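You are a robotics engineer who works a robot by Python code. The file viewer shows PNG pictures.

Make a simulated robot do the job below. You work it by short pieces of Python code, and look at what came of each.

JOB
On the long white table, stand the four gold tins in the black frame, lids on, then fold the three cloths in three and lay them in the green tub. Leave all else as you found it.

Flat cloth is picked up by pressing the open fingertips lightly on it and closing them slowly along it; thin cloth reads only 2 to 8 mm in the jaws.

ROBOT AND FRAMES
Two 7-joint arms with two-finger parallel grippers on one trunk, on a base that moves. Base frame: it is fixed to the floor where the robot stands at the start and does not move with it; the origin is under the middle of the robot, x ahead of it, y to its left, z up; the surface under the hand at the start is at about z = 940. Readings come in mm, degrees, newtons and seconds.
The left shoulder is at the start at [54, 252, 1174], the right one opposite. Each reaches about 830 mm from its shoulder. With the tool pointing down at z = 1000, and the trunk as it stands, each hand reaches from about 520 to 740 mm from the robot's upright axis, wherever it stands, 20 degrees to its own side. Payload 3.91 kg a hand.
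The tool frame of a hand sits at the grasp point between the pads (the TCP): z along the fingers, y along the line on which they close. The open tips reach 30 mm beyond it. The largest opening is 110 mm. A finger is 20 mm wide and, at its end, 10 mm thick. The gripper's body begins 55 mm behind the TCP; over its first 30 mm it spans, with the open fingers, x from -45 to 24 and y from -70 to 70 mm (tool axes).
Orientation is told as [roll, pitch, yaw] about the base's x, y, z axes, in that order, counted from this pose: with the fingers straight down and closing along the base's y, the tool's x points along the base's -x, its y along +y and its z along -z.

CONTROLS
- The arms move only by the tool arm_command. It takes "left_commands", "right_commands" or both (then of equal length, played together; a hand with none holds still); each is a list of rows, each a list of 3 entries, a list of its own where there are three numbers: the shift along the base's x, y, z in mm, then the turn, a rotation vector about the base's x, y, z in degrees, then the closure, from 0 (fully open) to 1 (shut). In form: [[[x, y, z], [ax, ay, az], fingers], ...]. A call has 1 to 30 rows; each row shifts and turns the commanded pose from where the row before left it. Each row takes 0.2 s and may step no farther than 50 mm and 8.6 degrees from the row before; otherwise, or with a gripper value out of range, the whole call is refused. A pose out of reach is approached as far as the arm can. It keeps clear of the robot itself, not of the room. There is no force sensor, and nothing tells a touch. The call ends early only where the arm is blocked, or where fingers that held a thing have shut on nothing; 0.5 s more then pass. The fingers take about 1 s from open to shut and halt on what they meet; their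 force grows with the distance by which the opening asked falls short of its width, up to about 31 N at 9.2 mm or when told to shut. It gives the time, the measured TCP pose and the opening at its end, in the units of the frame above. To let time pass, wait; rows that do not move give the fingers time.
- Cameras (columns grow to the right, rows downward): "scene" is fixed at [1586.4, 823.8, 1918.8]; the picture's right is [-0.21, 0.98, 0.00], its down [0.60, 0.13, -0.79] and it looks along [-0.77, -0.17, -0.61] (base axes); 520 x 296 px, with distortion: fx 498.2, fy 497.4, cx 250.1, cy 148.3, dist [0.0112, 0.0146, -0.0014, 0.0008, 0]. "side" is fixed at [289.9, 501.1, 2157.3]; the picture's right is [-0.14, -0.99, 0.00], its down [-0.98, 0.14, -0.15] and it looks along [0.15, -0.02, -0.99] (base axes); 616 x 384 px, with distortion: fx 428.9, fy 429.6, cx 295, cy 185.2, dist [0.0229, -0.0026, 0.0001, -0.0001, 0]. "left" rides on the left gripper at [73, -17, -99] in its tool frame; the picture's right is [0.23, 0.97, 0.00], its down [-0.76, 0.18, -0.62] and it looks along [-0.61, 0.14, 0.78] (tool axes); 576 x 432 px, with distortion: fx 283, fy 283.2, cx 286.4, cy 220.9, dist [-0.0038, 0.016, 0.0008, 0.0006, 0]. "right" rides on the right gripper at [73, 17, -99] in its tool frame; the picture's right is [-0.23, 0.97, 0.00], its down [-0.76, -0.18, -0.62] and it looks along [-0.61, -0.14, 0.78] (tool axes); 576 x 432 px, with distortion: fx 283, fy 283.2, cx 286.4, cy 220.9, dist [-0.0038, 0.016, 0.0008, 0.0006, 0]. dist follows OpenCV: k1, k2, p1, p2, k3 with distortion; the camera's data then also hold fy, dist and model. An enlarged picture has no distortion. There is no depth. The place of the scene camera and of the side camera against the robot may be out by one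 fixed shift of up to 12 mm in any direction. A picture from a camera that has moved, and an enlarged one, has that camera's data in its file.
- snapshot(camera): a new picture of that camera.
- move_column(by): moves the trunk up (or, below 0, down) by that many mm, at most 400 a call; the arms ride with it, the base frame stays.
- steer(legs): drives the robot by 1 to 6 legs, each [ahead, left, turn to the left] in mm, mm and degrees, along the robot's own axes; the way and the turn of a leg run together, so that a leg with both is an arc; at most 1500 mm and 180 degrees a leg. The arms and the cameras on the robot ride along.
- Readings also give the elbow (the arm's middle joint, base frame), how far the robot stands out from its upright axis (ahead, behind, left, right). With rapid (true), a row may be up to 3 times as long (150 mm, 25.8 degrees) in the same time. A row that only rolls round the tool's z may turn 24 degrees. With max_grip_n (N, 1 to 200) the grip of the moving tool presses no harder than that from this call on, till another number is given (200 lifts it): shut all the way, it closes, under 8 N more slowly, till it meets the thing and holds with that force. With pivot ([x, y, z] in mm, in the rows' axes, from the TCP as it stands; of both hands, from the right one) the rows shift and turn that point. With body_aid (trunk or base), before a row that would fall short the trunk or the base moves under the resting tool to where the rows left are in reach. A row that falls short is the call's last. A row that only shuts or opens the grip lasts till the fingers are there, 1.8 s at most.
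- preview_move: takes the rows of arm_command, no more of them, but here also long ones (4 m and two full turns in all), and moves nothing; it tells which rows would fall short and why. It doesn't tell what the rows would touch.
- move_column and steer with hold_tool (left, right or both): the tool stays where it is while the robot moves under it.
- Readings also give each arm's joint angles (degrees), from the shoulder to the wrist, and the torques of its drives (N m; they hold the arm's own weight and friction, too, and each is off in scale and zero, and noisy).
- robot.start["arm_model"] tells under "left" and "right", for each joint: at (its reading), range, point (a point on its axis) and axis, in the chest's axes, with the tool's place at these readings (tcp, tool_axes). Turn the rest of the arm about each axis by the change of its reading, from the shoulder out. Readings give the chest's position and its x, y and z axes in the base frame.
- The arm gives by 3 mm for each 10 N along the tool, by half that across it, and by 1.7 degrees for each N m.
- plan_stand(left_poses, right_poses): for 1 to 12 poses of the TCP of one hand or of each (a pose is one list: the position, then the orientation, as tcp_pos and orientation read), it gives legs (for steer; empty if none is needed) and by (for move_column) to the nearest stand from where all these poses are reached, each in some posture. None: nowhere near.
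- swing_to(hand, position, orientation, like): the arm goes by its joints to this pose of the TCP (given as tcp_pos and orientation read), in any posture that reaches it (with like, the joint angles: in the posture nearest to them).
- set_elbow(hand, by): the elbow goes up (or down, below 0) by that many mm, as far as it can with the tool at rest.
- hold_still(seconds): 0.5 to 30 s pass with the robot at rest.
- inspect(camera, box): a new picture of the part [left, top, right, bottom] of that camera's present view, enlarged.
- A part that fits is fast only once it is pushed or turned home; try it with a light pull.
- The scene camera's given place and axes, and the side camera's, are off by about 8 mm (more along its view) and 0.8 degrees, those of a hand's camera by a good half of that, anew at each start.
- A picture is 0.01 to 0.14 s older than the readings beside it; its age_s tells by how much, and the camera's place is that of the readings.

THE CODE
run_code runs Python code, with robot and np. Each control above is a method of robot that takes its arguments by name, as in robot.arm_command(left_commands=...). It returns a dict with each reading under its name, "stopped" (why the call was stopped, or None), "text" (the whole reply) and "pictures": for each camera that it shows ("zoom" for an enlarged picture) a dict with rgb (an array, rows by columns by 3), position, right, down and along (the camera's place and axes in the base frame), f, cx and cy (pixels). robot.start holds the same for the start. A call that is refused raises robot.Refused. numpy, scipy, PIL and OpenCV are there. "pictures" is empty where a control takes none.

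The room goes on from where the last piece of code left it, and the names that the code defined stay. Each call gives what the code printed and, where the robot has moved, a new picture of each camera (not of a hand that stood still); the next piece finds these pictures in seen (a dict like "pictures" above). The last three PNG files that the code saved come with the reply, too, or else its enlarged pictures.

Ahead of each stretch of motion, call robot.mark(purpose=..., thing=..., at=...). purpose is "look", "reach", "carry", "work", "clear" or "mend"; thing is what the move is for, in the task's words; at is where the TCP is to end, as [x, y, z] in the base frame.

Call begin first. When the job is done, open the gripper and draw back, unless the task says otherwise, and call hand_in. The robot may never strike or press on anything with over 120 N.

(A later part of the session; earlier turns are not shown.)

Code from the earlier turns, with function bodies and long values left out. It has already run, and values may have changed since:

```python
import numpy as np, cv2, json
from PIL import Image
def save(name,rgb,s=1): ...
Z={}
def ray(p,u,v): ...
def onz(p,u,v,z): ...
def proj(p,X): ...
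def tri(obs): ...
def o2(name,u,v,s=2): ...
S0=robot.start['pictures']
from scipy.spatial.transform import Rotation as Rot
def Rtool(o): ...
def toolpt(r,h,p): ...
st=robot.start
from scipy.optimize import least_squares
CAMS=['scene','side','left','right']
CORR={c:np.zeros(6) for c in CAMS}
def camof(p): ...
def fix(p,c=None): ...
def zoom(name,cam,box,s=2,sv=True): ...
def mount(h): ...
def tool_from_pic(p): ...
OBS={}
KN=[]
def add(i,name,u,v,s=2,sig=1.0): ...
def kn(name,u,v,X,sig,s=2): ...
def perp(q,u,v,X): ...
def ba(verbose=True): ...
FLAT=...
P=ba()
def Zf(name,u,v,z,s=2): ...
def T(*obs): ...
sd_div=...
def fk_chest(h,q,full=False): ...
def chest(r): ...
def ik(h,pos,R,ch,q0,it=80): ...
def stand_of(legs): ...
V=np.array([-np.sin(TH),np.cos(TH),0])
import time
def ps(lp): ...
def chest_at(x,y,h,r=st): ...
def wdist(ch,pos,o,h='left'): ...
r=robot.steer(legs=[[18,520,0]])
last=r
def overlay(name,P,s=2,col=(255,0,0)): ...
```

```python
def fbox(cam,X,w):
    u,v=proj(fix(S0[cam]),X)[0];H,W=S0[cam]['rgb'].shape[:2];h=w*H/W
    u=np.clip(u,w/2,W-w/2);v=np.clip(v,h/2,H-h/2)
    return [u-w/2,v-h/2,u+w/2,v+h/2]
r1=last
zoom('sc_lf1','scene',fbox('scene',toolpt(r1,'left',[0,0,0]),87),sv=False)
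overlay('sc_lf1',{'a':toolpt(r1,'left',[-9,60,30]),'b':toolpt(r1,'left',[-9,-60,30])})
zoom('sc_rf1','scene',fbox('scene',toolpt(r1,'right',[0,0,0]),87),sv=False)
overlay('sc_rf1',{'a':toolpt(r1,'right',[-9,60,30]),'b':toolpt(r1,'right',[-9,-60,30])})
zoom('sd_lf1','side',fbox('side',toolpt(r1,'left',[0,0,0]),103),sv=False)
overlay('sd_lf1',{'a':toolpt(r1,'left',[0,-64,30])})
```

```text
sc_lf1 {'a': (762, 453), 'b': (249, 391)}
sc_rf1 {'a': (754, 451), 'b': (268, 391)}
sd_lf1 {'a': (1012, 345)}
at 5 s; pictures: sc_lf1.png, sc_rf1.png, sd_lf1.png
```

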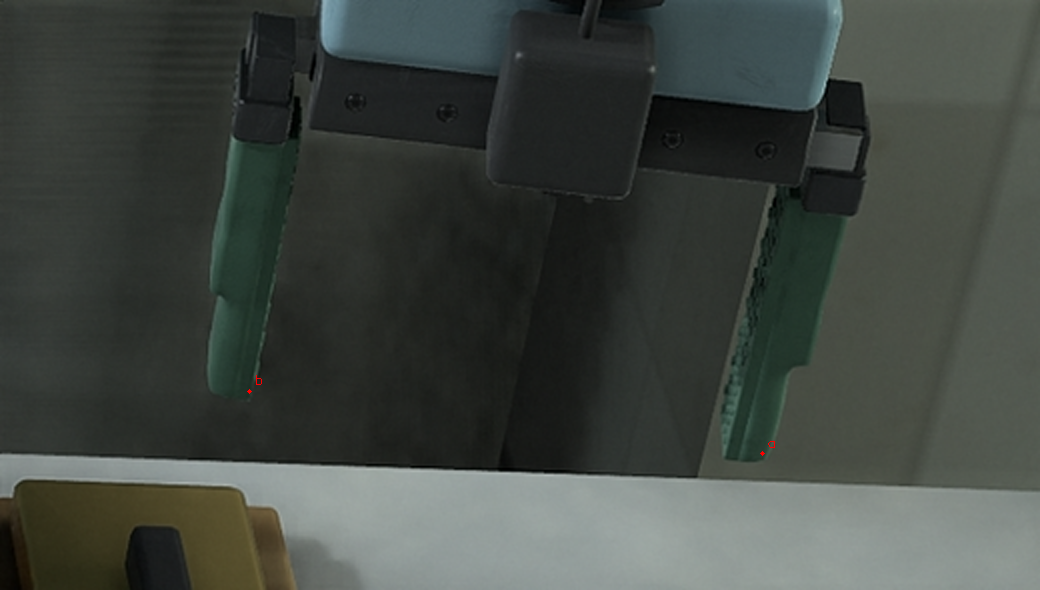

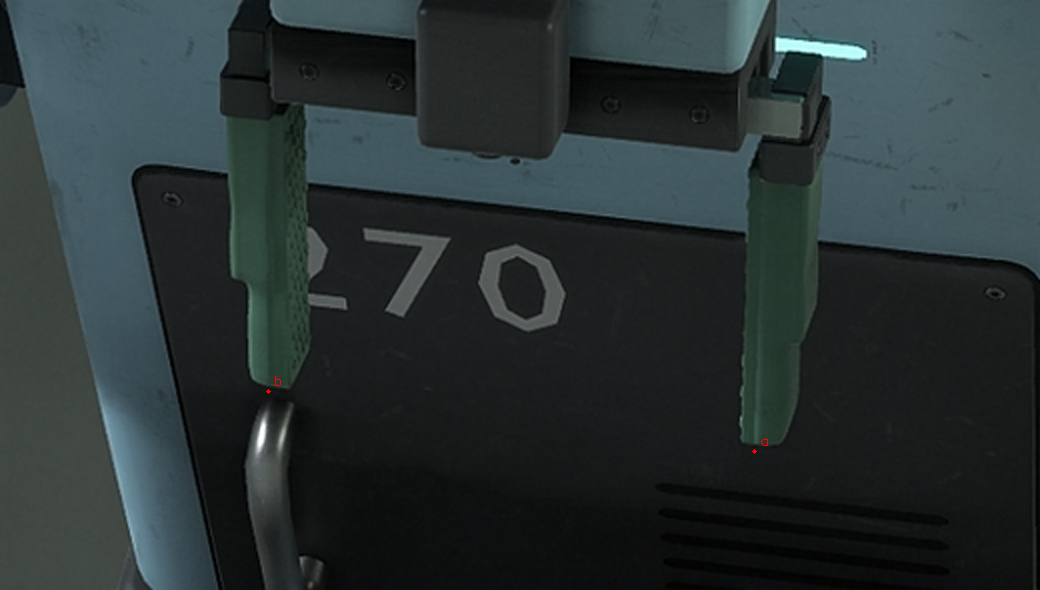

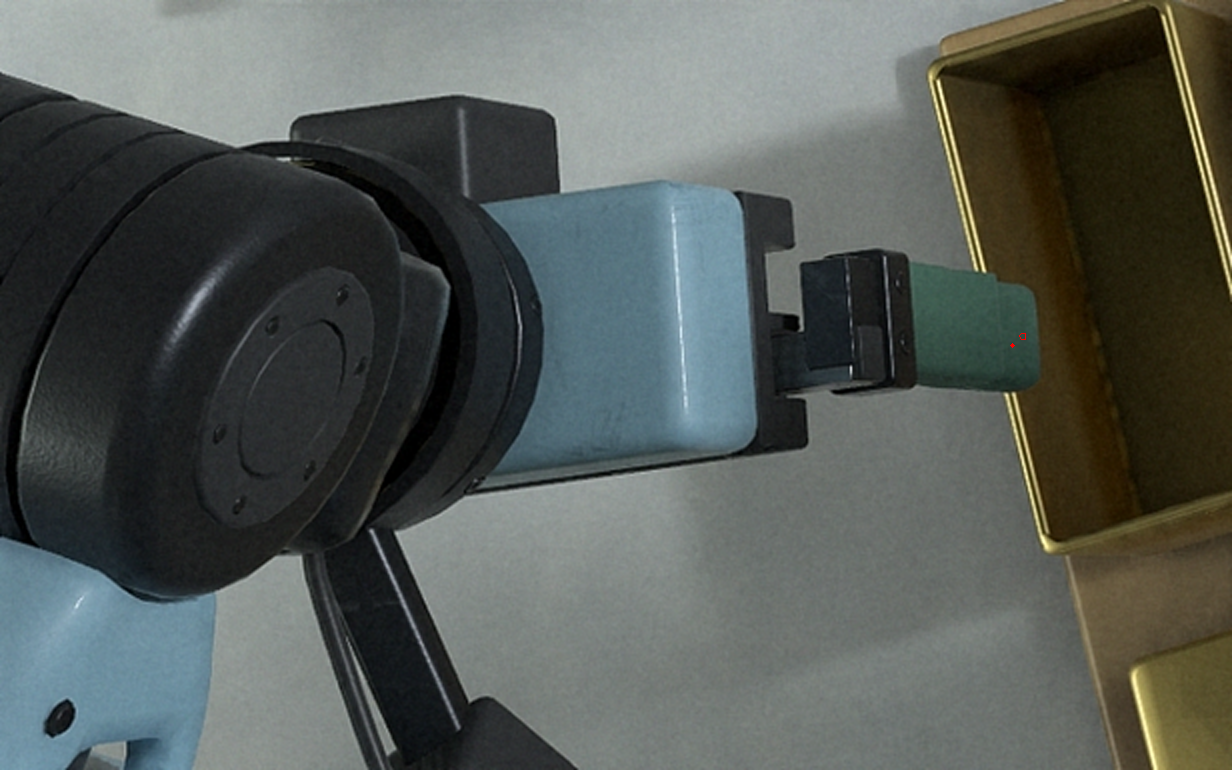

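```python
for n in Z:
    if n[:2] in('l0','l1'):Z[n]['grp']='L0'
    if n[:2] in('r0','r1'):Z[n]['grp']='R0'
OFF={'L0':np.zeros(6),'R0':np.zeros(6)}   # true - told: rotvec about hand, shift
KT=[] # (p,u,v,tcp,Rtool,pt,grp,sig) tool points in fixed cameras
KH=[k for k in KN if camof(k[0]) in('left','right')]
def kt(name,u,v,r,h,pt,grp,sig=.7,s=2): KT.append(o2(name,u,v,s)+(np.array(r[h+'_tcp_pos']),Rtool(r[h+'_orientation']),np.array(pt,float),grp,sig))
kt('sc_lf',676,521,st,'left',[-9,60,30],'L0');kt('sc_lf',321,477,st,'left',[-9,-60,30],'L0')
kt('sc_rf',703,488,st,'right',[-9,60,30],'R0');kt('sc_rf',372,448,st,'right',[-9,-60,30],'R0')
kt('sd_rf',222,412,st,'right',[0,64,30],'R0',1.2)
kt('sc_lf1',745,461,r1,'left',[-9,60,30],'L0');kt('sc_lf1',230,397,r1,'left',[-9,-60,30],'L0')
kt('sc_rf1',760,445,r1,'right',[-9,60,30],'R0');kt('sc_rf1',271,386,r1,'right',[-9,-60,30],'R0')
kt('sd_lf1',1038,338,r1,'left',[0,-64,30],'L0',1.2)
for i,uv in dict(t11=(162,167),t12=(353,653),t13=(150,641),t20=(333,182),t21=(597,201),t30=(760,212),t31=(1017,231),t32=(1000,688),t33=(806,681),l33=(768,46),b2=(1066,645)).items(): add(i,'l1a',*uv,sig=1.0 if i[0]=='t' else 1.5)
for i,uv in dict(t00=(261,370),t01=(503,271),t03=(337,765),t10=(665,207),t11=(948,91),t12=(894,587),t13=(669,657),t23=(1048,537),l02=(438,78),l03=(172,195),l13=(543,59),b3=(238,739),f0=(775,778)).items(): add(i,'r1a',*uv,sig=1.0 if i[0]=='t' else 1.5)
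add('f2','l1b',1022,686,sig=1.5)
def fixo(p,c,off):
    q=fix(p,c)
    if off is not None:
        R=Rot.from_rotvec(off[:3],degrees=True).as_matrix();t,_=tool_from_pic(p)
        q['position']=t+R@(q['position']-t)+off[3:]
        for k in('right','down','along'):q[k]=R@q[k]
    return q
def fw(p): return fixo(p,None,OFF.get(p.get('grp')))
def ba(verbose=True):
    ids=[i for i in OBS if len(OBS[i])>1];G=list(OFF)
    def res(x,out=None):
        C={c:x[6*i:6*i+6] for i,c in enumerate(CAMS)};O={g:x[24+6*i:30+6*i] for i,g in enumerate(G)};cache={}
        def F(p):
            if id(p) not in cache: cache[id(p)]=fixo(p,C[camof(p)],O.get(p.get('grp')))
            return cache[id(p)]
        r=[];P={}
        for i in ids:
            ob=[(F(p),u,v) for p,u,v,s in OBS[i]]
            X=tri(ob)[0];P[i]=X
            for (q,u,v),o in zip(ob,OBS[i]): r+=list(perp(q,u,v,X)/(o[3]*0.7))
        for p,u,v,X,s in KH: r+=list(perp(fix(p,C[camof(p)]),u,v,X)/s)
        e=[]
        for p,u,v,t,R,pt,g,s in KT:
            X=t+O[g][3:]+Rot.from_rotvec(O[g][:3],degrees=True).apply(R@pt);d=perp(F(p),u,v,X);r+=list(d/s);e.append(round(np.linalg.norm(d),1))
        for g in FLAT:
            zs=np.array([P[i][2] for i in g if i in P]); r+=list((zs-zs.mean())/1.0)
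        for c in CAMS:
            k=1 if c in('scene','side') else .55
            r+=list(C[c][:3]/(0.5*k))+list(C[c][3:]/(np.array([6,6,9])*(k if k==1 else .45)))
        for g in G: r+=list(O[g][:3]/.3)+list(O[g][3:]/2.5)
        if out is not None: out.update(P);print('KT',e)
        return np.array(r)
    x0=np.concatenate([CORR[c] for c in CAMS]+[OFF[g] for g in G])
    s=least_squares(res,x0,loss='soft_l1',f_scale=2,x_scale=np.tile([.1,.1,.1,1,1,1],len(x0)//6),max_nfev=12)
    for i,c in enumerate(CAMS): CORR[c]=s.x[6*i:6*i+6]
    for i,g in enumerate(G): OFF[g]=s.x[24+6*i:30+6*i]
    P={};r=res(s.x,P)
    for c in CAMS: print(c,np.round(CORR[c],2).tolist())
    for g in G: print(g,np.round(OFF[g],2).tolist())
    print('rms',r.std())
    return P
t0=time.time();P=ba();print(time.time()-t0)
for i in P: print(i,P[i],tri([(fw(p),u,v) for p,u,v,s in OBS[i]])[1])
```

```text
KT [np.float64(0.8), np.float64(1.1), np.float64(0.7), np.float64(0.1), np.float64(1.0), np.float64(0.9), np.float64(0.8), np.float64(0.2), np.float64(0.6), np.float64(1.4)]
scene [0.07, 0.77, -0.29, -8.05, -0.16, -16.91]
side [-0.21, 0.3, -0.28, 3.24, 1.61, -8.24]
left [0.12, -0.01, 0.14, -1.57, 0.11, -7.97]
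right [-0.12, 0.34, -0.1, 0.88, 0.88, 1.59]
L0 [0.07, 0.16, 0.05, -1.43, -1.14, -3.04]
R0 [0.11, -0.2, 0.19, 0.86, 3.01, 1.53]
rms 0.6442391535783543
3.7488508224487305
t00 [ 397.7  638.9 1006.6] [0.3, 1.4, 0.8, 1.1]
t01 [ 389.   691.9 1006.7] [0.9, 0.6, 0.7, 0.6]
t02 [ 498.3  709.2 1007.4] [1.0, 0.7, 0.6]
t03 [ 506.5  656.5 1006.7] [0.1, 0.6, 0.6]
t10 [ 384.3  723.5 1007. ] [0.1, 0.6, 0.4, 0.4]
t11 [ 375.5  776.5 1007. ] [0.8, 0.4, 0.1, 0.5]
t12 [ 485.   794.3 1007.3] [1.5, 0.7, 0.5, 0.4, 0.4]
t13 [ 492.8  741.9 1007.2] [0.4, 0.5, 0.7, 0.6, 0.3]
t20 [ 370.5  809.2 1006.9] [0.2, 0.2, 0.3]
t21 [ 361.8  861.8 1007.7] [0.4, 0.3, 0.3]
t22 [ 471.1  879.6 1007.2] [0.2, 0.2]
t23 [ 479.3  827.  1007.2] [1.0, 0.5, 0.6, 0.2]
t30 [ 356.5  893.7 1007.3] [0.2, 0.1, 0.3]
t31 [ 348.1  946.1 1008.4] [0.3, 0.3, 0.1]
t32 [ 457.5  964.1 1007.3] [0.8, 0.2, 0.7]
t33 [ 466.1  911.7 1007.8] [0.3, 0.4, 0.3]
l00 [246.1 610.6 961.4] [0.8, 0.8]
l01 [237.3 673.1 963.4] [0.1, 0.1]
l02 [357.2 692.5 962.4] [0.6, 1.0, 0.3, 1.1]
l03 [366.9 630.3 961.5] [0.4, 0.8, 0.6, 0.1]
l10 [239.4 695.5 962.5] [0.1, 0.1]
l11 [229.8 758.3 963.5] [0.5, 0.5]
l13 [358.5 714.9 962.7] [0.5, 0.5, 0.4, 0.4]
l20 [225.9 780.4 962.2] [0.1, 0.1]
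l21 [216.  843.  963.6] [0.2, 0.2]
l23 [344.7 799.8 960.9] [0.1, 0.1]
l30 [212.3 864.9 963.1] [0.7, 0.7]
l31 [202.6 927.8 963.5] [0.4, 0.4]
l33 [331.9 884.  962.5] [0.8, 0.4, 1.0]
k0 [302.  652.1 978. ] [0.6, 1.4, 1.0]
k1 [295.3 736.5 979.5] [0.4, 0.4]
k2 [281.9 821.  979.5] [0.5, 0.5]
k3 [268.1 905.4 979.7] [0.6, 0.6]
b0 [245.7 595.3 948.9] [0.1, 0.1]
b1 [189.2 940.1 948.8] [0.5, 0.5]
b2 [472.8 985.3 949.2] [0.7, 1.3, 1.1]
b3 [527.6 641.6 948.2] [0.1, 0.6, 0.5]
f0 [572.7 809.8 959.1] [0.1, 0.7, 0.7]
f1 [ 507.9 1137.5  959.8] [0.0, 0.0]
f2 [ 630.4 1162.   959.7] [0.3, 0.2, 0.3]
f3 [695.6 834.5 960.2] [0.2, 0.2]
tub0 [ 786.3  186.4 1008.2] [1.3, 1.3]
tub1 [ 603.8  585.1 1007.5] [1.4, 1.4]
tub2 [ 784.2  668.9 1005.4] [0.5, 0.5]
tub3 [ 966.7  270.7 1010.6] [1.5, 1.5]
c0 [321.2 -33.8 942.6] [0.2, 0.2]
c1 [467.9 -89.1 935.5] [0.3, 0.3]
c2 [352.7  39.9 949.1] [0.1, 0.1]
at 5 s; pictures: none, as the robot has not moved
```

```python
def Zf(name,u,v,z,s=2):
    p,u,v=o2(name,u,v,s); return onz(fw(p),u,v,z)
def T(*obs): return tri([(fw(o2(*o)[0]),)+o2(*o)[1:] for o in obs])
D=np.array([(Zf('sd_frame',*n,959.5)+Zf('sd_frame',*f,959.5))/2 for n,f in sd_div])
Fc=np.mean([P[f'f{k}'] for k in range(4)],0);dv=P['f1']+P['f2']-P['f0']-P['f3'];dv[2]=0;dv/=np.linalg.norm(dv);FYAW=np.degrees(np.arctan2(-dv[0],dv[1]));du=np.array([dv[1],-dv[0],0])
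print('frame',Fc,FYAW,(D-Fc)@dv,(D-Fc)@du)
TINC=[np.mean([P[f't{k}{j}'] for j in range(4)],0) for k in range(4)]
TINY=[np.degrees(np.arctan2(*(P[f't{k}2']+P[f't{k}3']-P[f't{k}0']-P[f't{k}1'])[[1,0]])) for k in range(4)]
print(TINC,TINY)
CMD={}
def sync(r,hands=('left','right')):
    for h in hands:
        g=CMD[h][2] if h in CMD else 0.
        CMD[h]=[np.array(r[h+'_tcp_pos'],float),Rtool(r[h+'_orientation']),g]
sync(last)
def W(p=None,o=None,g=None,v=45,b=25,R=None): return dict(p=p,o=o,g=g,v=v,b=b,R=R)
def plan(hw,acc=14):
    hs=list(hw);n=len(hw[hs[0]]);K={}
    for h in hs:
        k=[tuple(CMD[h])]
        for w in hw[h]:
            R=w['R'] if w['R'] is not None else (k[-1][1] if w['o'] is None else Rtool(w['o']))
            k.append((k[-1][0] if w['p'] is None else np.array(w['p'],float),R,k[-1][2] if w['g'] is None else w['g']))
        K[h]=k
    L=[max(max(np.linalg.norm(K[h][i+1][0]-K[h][i][0]),5.9*np.degrees(Rot.from_matrix(K[h][i+1][1]@K[h][i][1].T).magnitude()),0.5) for h in hs) for i in range(n)]
    S=np.r_[0,np.cumsum(L)];vs=[min(hw[h][i]['v'] for h in hs) for i in range(n)]
    def lin(h,s):
        i=min(max(np.searchsorted(S,s,'right')-1,0),n-1);t=(s-S[i])/L[i];a,b=K[h][i],K[h][i+1]
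        return a[0]+t*(b[0]-a[0]),Rot.from_rotvec(t*Rot.from_matrix(b[1]@a[1].T).as_rotvec()).as_matrix()@a[1],a[2]+t*(b[2]-a[2])
    def at(h,s):
        p,R,g=lin(h,s)
        for i in range(1,n):
            b=min(hw[h][i-1]['b'],L[i-1]/2,L[i]/2)
            if b>0 and abs(s-S[i])<b:
                t=(s-S[i]+b)/(2*b);p=(1-t)**2*lin(h,S[i]-b)[0]+2*t*(1-t)*K[h][i][0]+t*t*lin(h,S[i]+b)[0]
        return p,R,g
    ss=np.linspace(0,S[-1],max(int(S[-1]*2),20));ds=ss[1]-ss[0]
    v=np.array([vs[min(np.searchsorted(S,s,'right')-1,n-1)] for s in ss],float);v[0]=min(v[0],8);v[-1]=min(v[-1],5)
    for i in range(1,n):
        if min(hw[h][i-1]['b'] for h in hs)==0: j=int(round(S[i]/ds));v[j]=min(v[j],6)
    for i in range(1,len(v)): v[i]=min(v[i],np.sqrt(v[i-1]**2+2*acc*ds))
    for i in range(len(v)-2,-1,-1): v[i]=min(v[i],np.sqrt(v[i+1]**2+2*acc*ds))
    t=np.r_[0,np.cumsum(ds/((v[1:]+v[:-1])/2))];N=max(1,int(np.ceil(t[-1])))
    sr=np.interp(np.arange(N+1)*t[-1]/N,t,ss);rows={};PO={}
    for h in hs:
        ps=[at(h,s) for s in sr];PO[h]=ps
        rows[h]=[[(b[0]-a[0]).round(3).tolist(),np.degrees(Rot.from_matrix(b[1]@a[1].T).as_rotvec()).round(4).tolist(),float(np.clip(b[2],0,1))] for a,b in zip(ps,ps[1:])]
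    return rows,PO
def brief(r,hs=('left','right')):
    print('t',r['clock'],'stopped',r['stopped'],'chest',r['chest position'])
    for h in hs: print(' ',h,r[h+'_tcp_pos'],r[h+'_orientation'],'gap',r[h+'_finger_gap'],'err',np.array(r[h+'_tcp_pos'])-CMD[h][0],'q',r[h+'_joint angles'],'elb',r[h+'_elbow'])
def go(left=None,right=None,preview=False,acc=14,quiet=False,**kw):
    global last
    hw={h:w for h,w in(('left',left),('right',right)) if w}
    rows,PO=plan(hw,acc);N=len(next(iter(rows.values())))
    if preview:
        k=int(np.ceil(N/30));rr={}
        for h in rows:
            ps=PO[h][::k]+([PO[h][-1]] if N%k else [])
            rr[h+'_commands']=[[(b[0]-a[0]).tolist(),np.degrees(Rot.from_matrix(b[1]@a[1].T).as_rotvec()).tolist(),float(np.clip(b[2],0,1))] for a,b in zip(ps,ps[1:])]
        r=robot.preview_move(**rr);print(N,'rows:',r['text']);return r
    for i in range(0,N,30):
        r=robot.arm_command(**{h+'_commands':rows[h][i:i+30] for h in rows},**kw);last=r
        for h in rows: CMD[h]=list(PO[h][min(i+30,N)])
        if r['stopped'] or 'short' in r['text']:
            print('!!',r['text']);brief(r,list(hw));sync(r,list(hw));raise RuntimeError('stopped')
    if not quiet: print(N,'rows');brief(r,list(hw))
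    return r
def grip(left=None,right=None,n=1,**kw):
    global last
    a={}
    for h,g in(('left',left),('right',right)):
        if g is not None:
            a[h+'_commands']=[[[0,0,0],[0,0,0],float(CMD[h][2]+(g-CMD[h][2])*(i+1)/n)] for i in range(n)];CMD[h][2]=g
    last=robot.arm_command(**a,**kw);brief(last,[k[:-9] for k in a]);return last
def G(mm): return 1-mm/110
POCC=[Fc+dv*s for s in ((D-Fc)@dv).reshape(4,2).mean(1)];print(POCC)
oL=-OFF['L0'][3:]
t3=TINC[3]+oL;p3=POCC[3]+oL
go(left=[W(t3+[0,0,55],[0,0,TINY[3]],G(72)),W(t3),W(t3+[0,0,40]),W([p3[0],p3[1],t3[2]+40],[0,0,FYAW]),W([p3[0],p3[1],t3[2]-10])],preview=True)
go(right=[W([400,250,1190],[0,0,0])],preview=True)
```

```text
frame [601.7 985.9 959.7] 11.217484501719994 [-163.3  -96.6  -75.4  -11.1   10.3   75.3   96.3  161.3] [-0.8  0.4  0.1  0.1 -0.1  0.3 -0.1  0. ]
[array([ 447.9,  674.1, 1006.9]), array([ 434.4,  759.1, 1007.1]), array([ 420.7,  844.4, 1007.3]), array([ 407.1,  928.9, 1007.7])] [np.float64(9.093378056394888), np.float64(9.428359191385837), np.float64(9.291273165050912), np.float64(9.346236090523156)]
[array([626.9, 858.5, 959.7]), array([610.1, 943.5, 959.7]), array([ 593.3, 1027.9,  959.7]), array([ 576.6, 1112.3,  959.7])]
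14 rows: every row is in reach
10 rows: every row is in reach
at 5 s; pictures: scene, side
```

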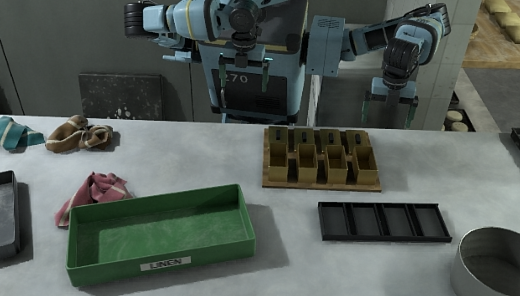

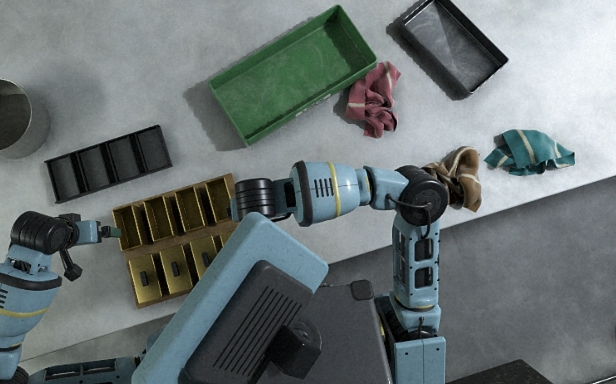

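```python
robot.mark(purpose='reach',thing='gold tin',at=(t3+[0,0,50]).tolist())
go(left=[W(t3+[0,0,50],[0,0,TINY[3]],G(74))],right=[W([400,250,1190],[0,0,0])])
def rect(c,yaw,L,Wd,z=None):
    a=np.radians(yaw);u=np.array([np.cos(a),np.sin(a),0]);v=np.array([-u[1],u[0],0]);c=np.array(c,float)
    if z is not None:c=np.array([c[0],c[1],z])
    return np.array([c-u*L/2-v*Wd/2,c-u*L/2+v*Wd/2,c+u*L/2+v*Wd/2,c+u*L/2-v*Wd/2])
def draw(name,polys,s=2,gain=1.,cam=None):
    p=Z[name];im=cv2.resize(p['rgb'],None,fx=s,fy=s,interpolation=cv2.INTER_CUBIC)
    if gain!=1: im=(255*(im/255.)**(1/gain)).astype(np.uint8)
    q=fw(p) if cam is None else cam
    for k,X in enumerate(polys):
        uv=(proj(q,X)+.5)*s-.5
        cv2.polylines(im,[np.round(uv*16).astype(np.int32)],True,[(255,0,0),(0,255,255),(255,0,255),(0,255,0)][k%4],1,cv2.LINE_AA,4)
    Image.fromarray(im).save(name+'.png')
p=zoom('l2','left',[90,0,490,300],sv=False);p['grp']='L0'
draw('l2',[rect(TINC[k],TINY[k],110.5,53.5) for k in (3,2)])
```

```text
10 rows
t 7.5 stopped None chest [53.1, 518.5, 1181.9]
  left [408.5, 930.4, 1061.0] [0.2, 0.0, 9.2] gap 75.2 err [0.  0.4 0.3] q [8.5, 116.9, 12.7, 118.3, 111.7, -75.3, 41.0] elb [138.9, 1064.1, 1318.0]
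  right [399.3, 249.9, 1189.5] [-0.2, -0.2, 0.1] gap 109.9 err [-0.7 -0.1 -0.5] q [139.5, 57.4, -83.2, 116.9, -63.1, 108.7, -115.3] elb [252.9, 1.9, 1269.0]
at 8 s; pictures: scene, right, left, side, l2.png
```

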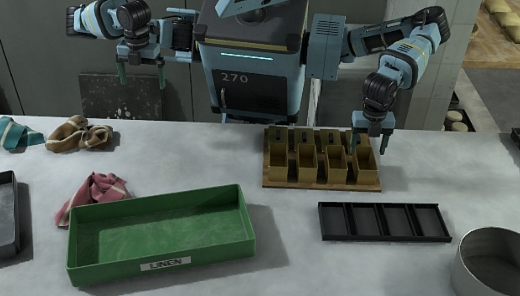

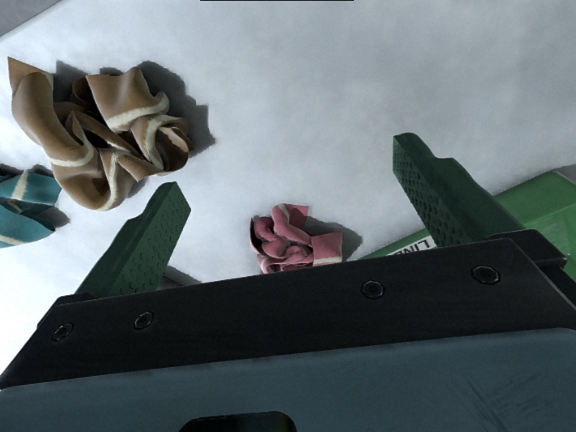

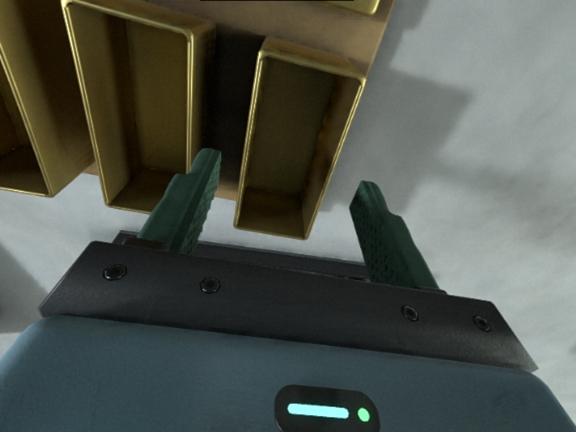

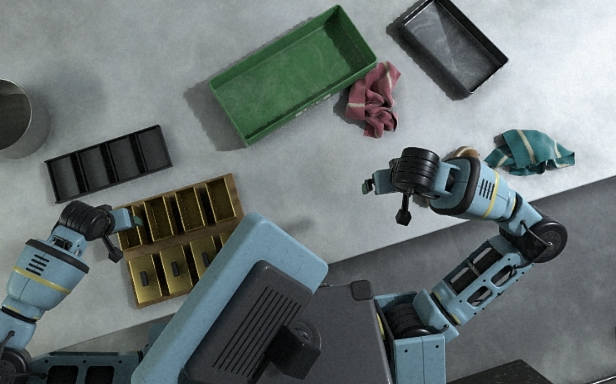

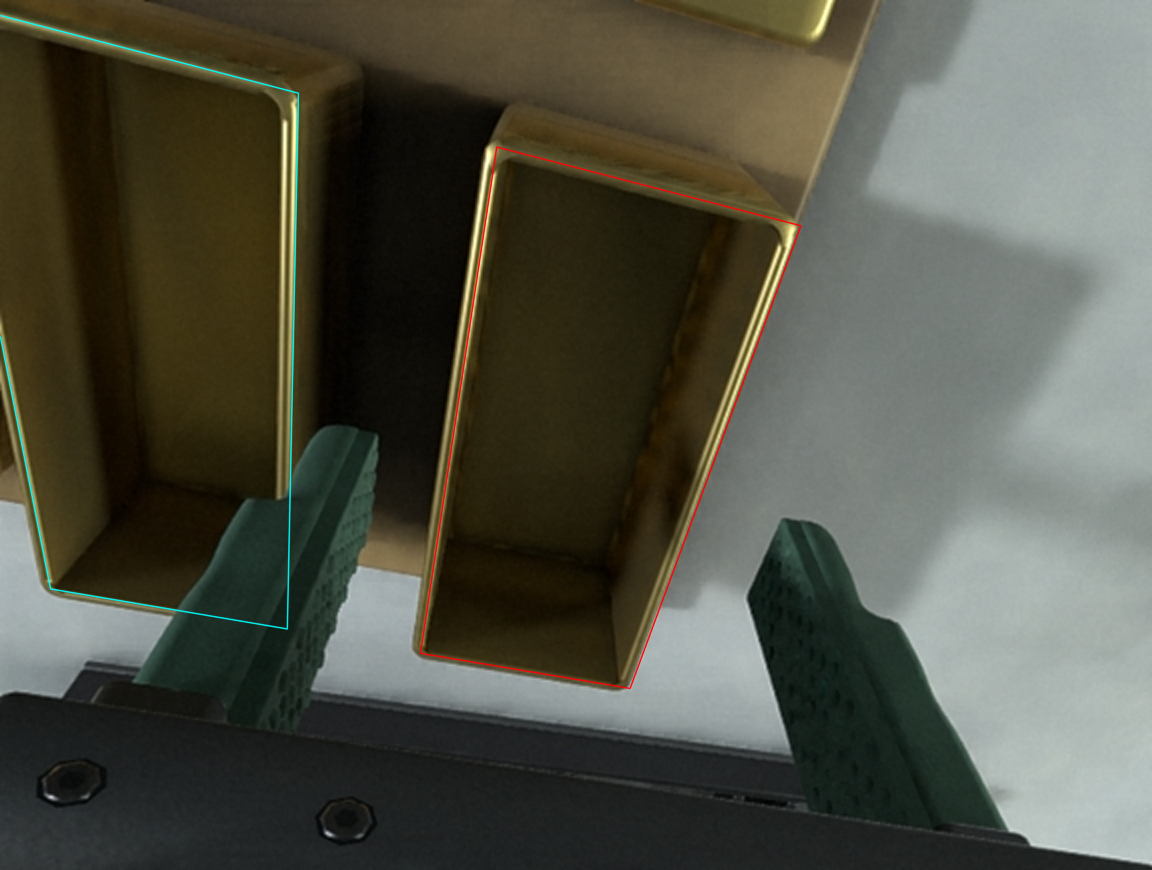

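```python
g3=t3-1.0*V
robot.mark(purpose='reach',thing='gold tin',at=g3.tolist())
go(left=[W(g3,v=25)])
grip(left=1,max_grip_n=22)
hov=np.array([p3[0],p3[1],g3[2]+20])-1.0*V
robot.mark(purpose='carry',thing='gold tin',at=(hov-[0,0,28]).tolist())
go(left=[W(g3+[0,0,45],v=30,b=15),W(hov+[0,0,20],[0,0,FYAW],b=20),W(hov,v=20)])
p=zoom('l3','left',[40,0,576,402],sv=False);p['grp']='L0'
def frame_polys(z=959.5): return [rect(POCC[k],FYAW,117.5,60.5,z) for k in range(4)]
draw('l3',frame_polys(),gain=1.5)
zoom('s3','scene',fbox('scene',POCC[3]+[0,0,30],87),sv=False);draw('s3',frame_polys(),gain=1.5)
zoom('d3','side',fbox('side',POCC[3]+[0,0,30],103),sv=False);draw('d3',frame_polys(),gain=1.5)
```

```text
3 rows
t 8.5 stopped None chest [53.3, 518.5, 1181.9]
  left [408.4, 929.1, 1010.5] [0.1, 0.0, 9.2] gap 75.2 err [-0.3  0.  -0.2] q [2.0, 115.9, 11.3, 119.9, 106.2, -68.7, 43.3] elb [153.1, 1067.1, 1305.2]
t 9.9 stopped None chest [53.2, 518.6, 1181.9]
  left [408.3, 929.2, 1010.7] [0.1, 0.0, 9.2] gap 55.6 err [-0.4  0.1 -0. ] q [2.1, 115.9, 11.2, 119.9, 106.2, -68.8, 43.3] elb [152.0, 1066.9, 1305.0]
10 rows
t 12.3 stopped None chest [53.3, 518.7, 1181.9]
  left [577.9, 1112.8, 1030.3] [0.1, 0.1, 11.3] gap 55.6 err [-0.3  0.4 -0.4] q [-39.0, 132.1, 31.0, 46.0, 129.6, -78.7, -4.5] elb [290.9, 1007.0, 1262.2]
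at 12 s; pictures: scene, left, side, l3.png, s3.png, d3.png
```

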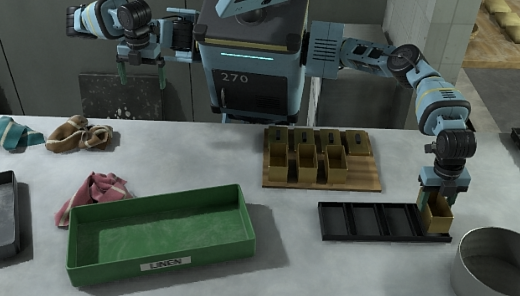

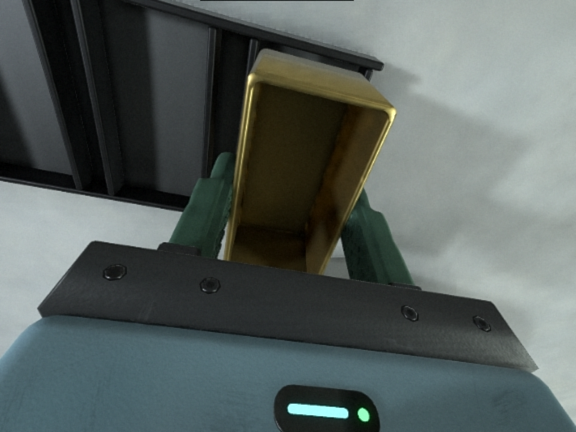

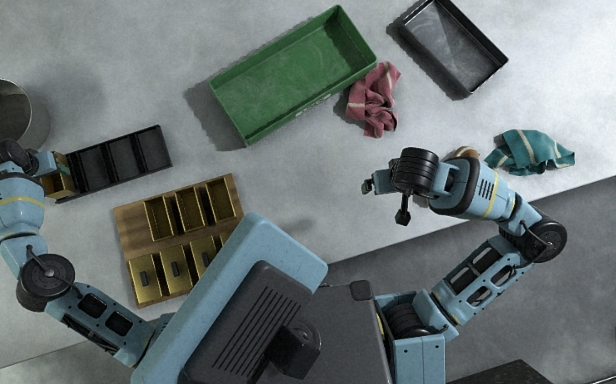

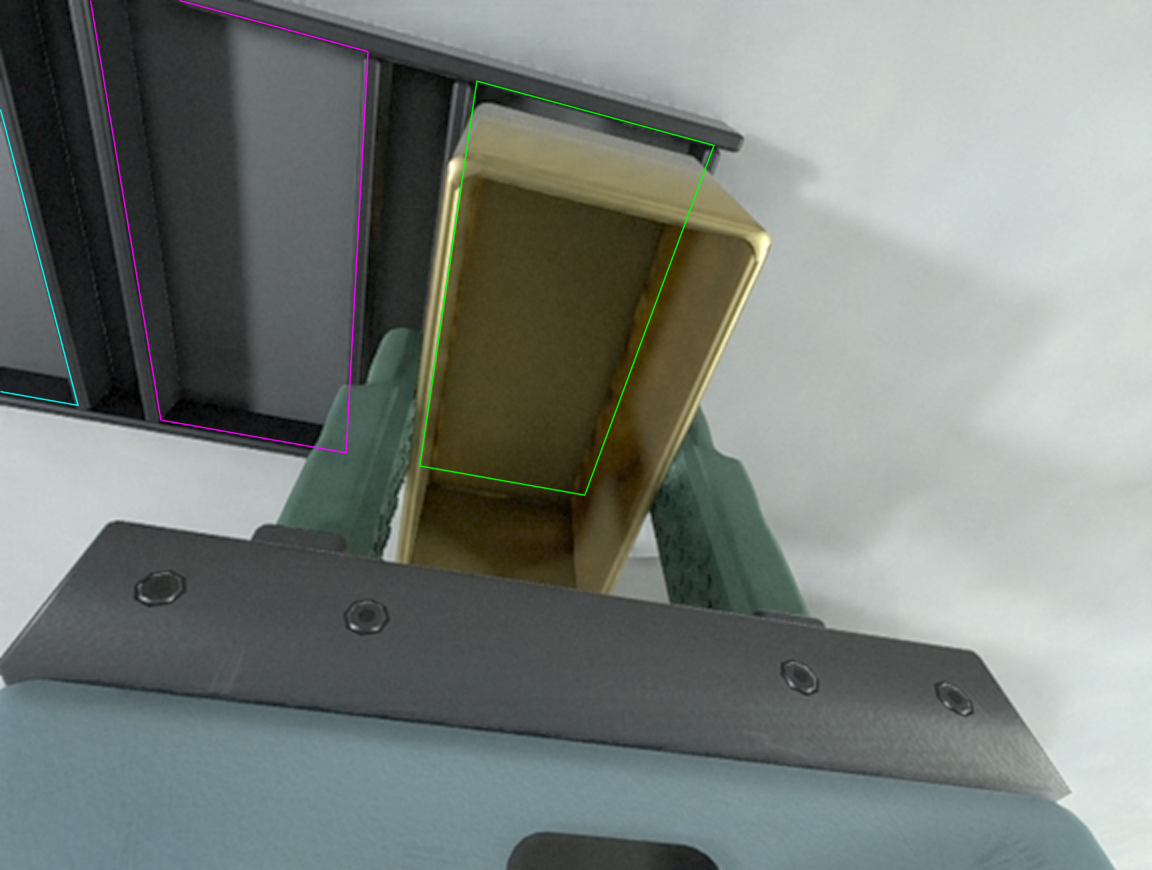

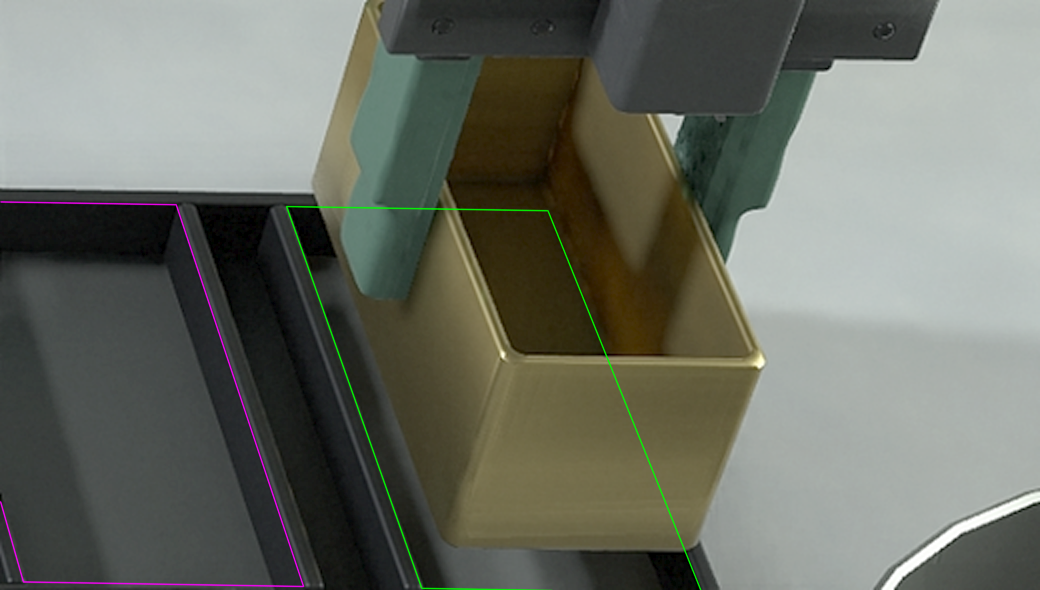

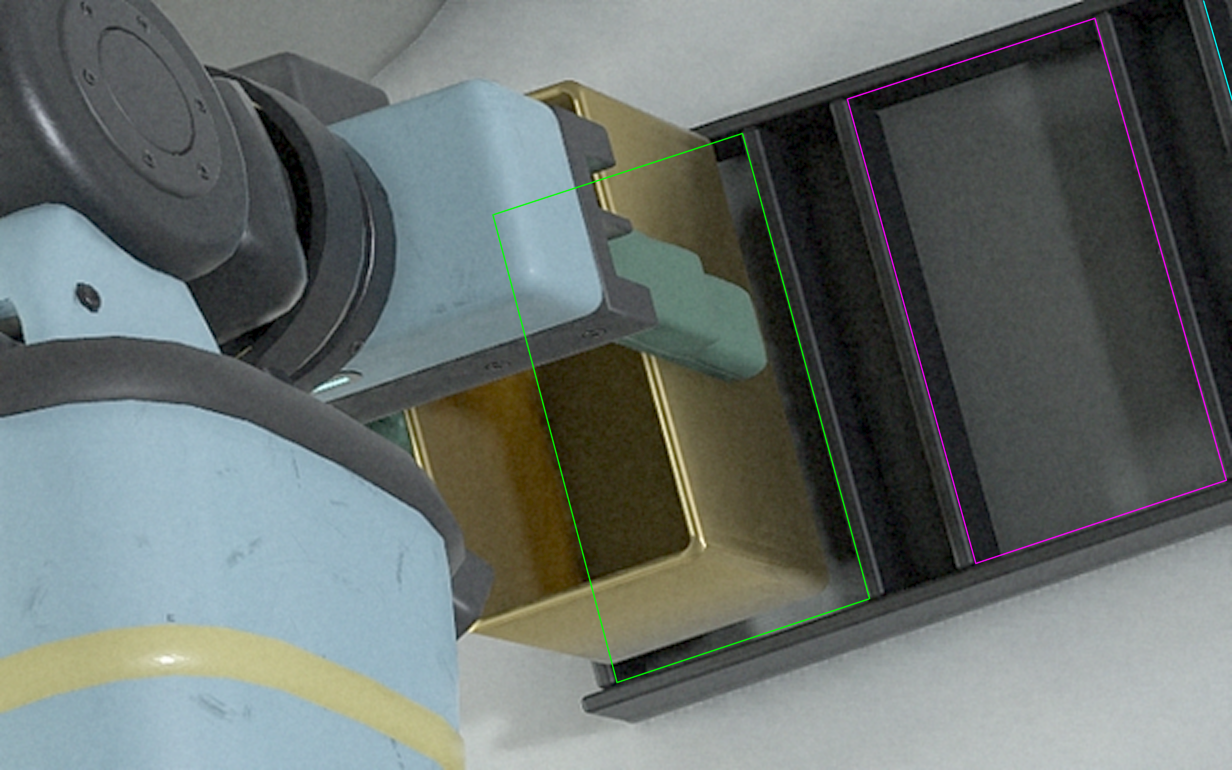

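```python
def fitrect(obs,c0,yaw0,L,Wd,zsig=None):
    def res(x):
        C=rect(x[:3],x[3],L,Wd);r=[]
        for j,name,u,v in obs:
            p,u,v=o2(name,u,v);r+=list(perp(fw(p),u,v,C[j]))
        if zsig: r.append((x[2]-c0[2])/zsig)
        return r
    s=least_squares(res,np.r_[c0,yaw0]);return s.x,np.round(s.fun,1)
x,e=fitrect([(3,'s3',508,358),(2,'s3',760,361),(0,'d3',696,547),(3,'d3',572,88)],POCC[3]+[0,0,68],FYAW,110.5,53.5)
print(x,e,'du,dv',(x[:3]-POCC[3])@du,(x[:3]-POCC[3])@dv)
x,e=fitrect([(0,'l3',455,168),(1,'l3',763,240)],POCC[3]+[0,0,68],FYAW,110.5,53.5,zsig=1)
print(x,e,'du,dv',(x[:3]-POCC[3])@du,(x[:3]-POCC[3])@dv)
```

```text
[ 576.8 1112.7 1026.9   11.1] [ 0.  -0.2  0.7  0.1  0.3  0.4  0.5 -0.5] du,dv 0.2662820026861158 0.42372959381280856
[ 577.9 1111.  1027.4   12. ] [-0.7 -0.1  0.7  0.3 -0.4] du,dv 1.0411877477109124 -1.504254981039398
at 12 s; pictures: none, as the robot has not moved
```

```python
print(T(('s3',166,262),('d3',997,553)), rect(POCC[2],FYAW,117.5,60.5)[1])
robot.mark(purpose='carry',thing='gold tin',at=(hov-[0,0,28]).tolist())
go(left=[W(hov-[0,0,28]+0.3*dv-0.5*du,v=9)])
print(last['left_joint torques'])
zoom('s3','scene',fbox('scene',POCC[3]+[0,0,30],87),sv=False);draw('s3',frame_polys()+[rect(POCC[3],FYAW,110.5,53.5,999)],gain=1.5)
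```

```text
(array([ 534.4, 1046.9,  945.5]), [0.4, 0.4]) [ 529.8 1046.1  959.7]
4 rows
t 13.4 stopped None chest [53.2, 518.7, 1182.0]
  left [577.9, 1113.0, 1003.1] [0.1, 0.1, 11.3] gap 55.6 err [0.2 0.4 0.4] q [-42.0, 131.7, 31.5, 46.5, 129.8, -75.9, -4.3] elb [292.9, 1009.0, 1249.9]
[12.71, 6.27, 5.66, -6.62, 0.1, -0.07, 0.02]
at 13 s; pictures: scene, left, side, s3.png
```

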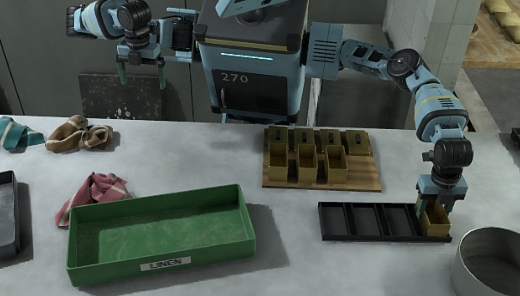

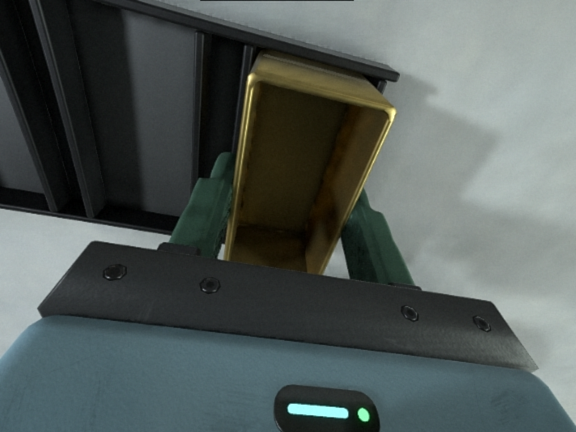

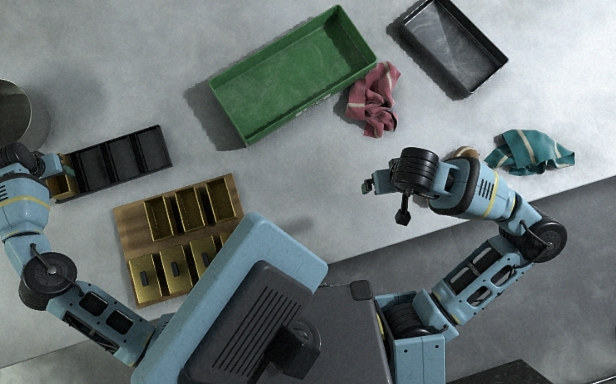

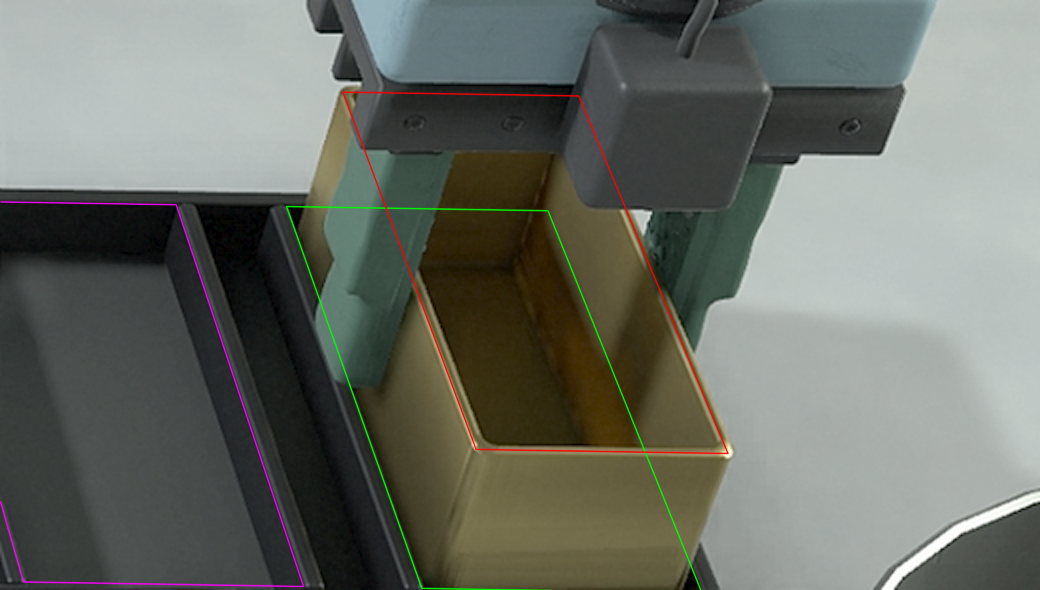

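```python
def fetch_tin(k,dp=(0,0,0)):
    here=CMD['left'][0].copy()
    robot.mark(purpose='clear',thing='gold tin',at=(here+[0,0,50]).tolist())
    grip(left=G(72))
    g=TINC[k]+oL-1.0*V
    robot.mark(purpose='reach',thing='gold tin',at=g.tolist())
    go(left=[W(here+[0,0,62],v=35,b=20),W(g+[0,0,58],[0,0,TINY[k]],b=18),W(g,v=25)])
    grip(left=1)
    pk=POCC[k]+oL-0.7*V+np.array(dp);hov=np.array([pk[0],pk[1],g[2]+20])
    robot.mark(purpose='carry',thing='gold tin',at=(hov-[0,0,28]).tolist())
    go(left=[W(g+[0,0,85],v=35,b=14),W(hov+[0,0,62],[0,0,FYAW],b=14),W(hov,v=25)])
    p=zoom('l3','left',[40,0,576,402],sv=False);p['grp']='L0'
    pol=[rect(POCC[k],FYAW,117.5,60.5,959.5),rect(POCC[k],FYAW,110.5,53.5,1027)]
    draw('l3',pol,gain=1.5)
    zoom('s3','scene',fbox('scene',POCC[k]+[0,0,30],87),sv=False);draw('s3',pol,gain=1.5)
    zoom('d3','side',fbox('side',POCC[k]+[0,0,30],103),sv=False);draw('d3',pol,gain=1.5)
    return hov
hov=fetch_tin(2)
```

```text
t 13.9 stopped None chest [53.2, 518.7, 1181.9]
  left [577.9, 1113.9, 1001.9] [0.0, 0.1, 11.3] gap 71.8 err [ 0.2  1.3 -0.8] q [-42.2, 131.6, 31.6, 46.3, 129.9, -75.9, -4.5] elb [294.0, 1008.9, 1249.0]
13 rows
t 16.9 stopped None chest [53.2, 518.6, 1181.8]
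  left [422.2, 845.3, 1009.9] [-0.2, 0.0, 9.4] gap 71.8 err [-0.1  0.7 -0.4] q [-9.0, 130.1, 21.2, 122.9, 112.0, -58.9, 54.6] elb [212.9, 1017.9, 1348.1]
t 18.3 stopped None chest [53.2, 518.6, 1181.7]
  left [422.1, 845.4, 1009.8] [-0.2, 0.0, 9.3] gap 55.6 err [-0.2  0.8 -0.5] q [-8.9, 130.1, 21.1, 122.9, 112.0, -58.9, 54.7] elb [212.9, 1017.9, 1348.1]
13 rows
t 21.3 stopped None chest [53.3, 518.7, 1181.8]
  left [594.7, 1029.9, 1030.7] [-0.2, -0.2, 10.9] gap 55.6 err [-0.2  1.6  0.4] q [-35.0, 134.8, 31.9, 59.7, 127.6, -74.7, 8.7] elb [294.1, 994.8, 1282.9]
at 21 s; pictures: scene, left, side, l3.png, s3.png, d3.png
```

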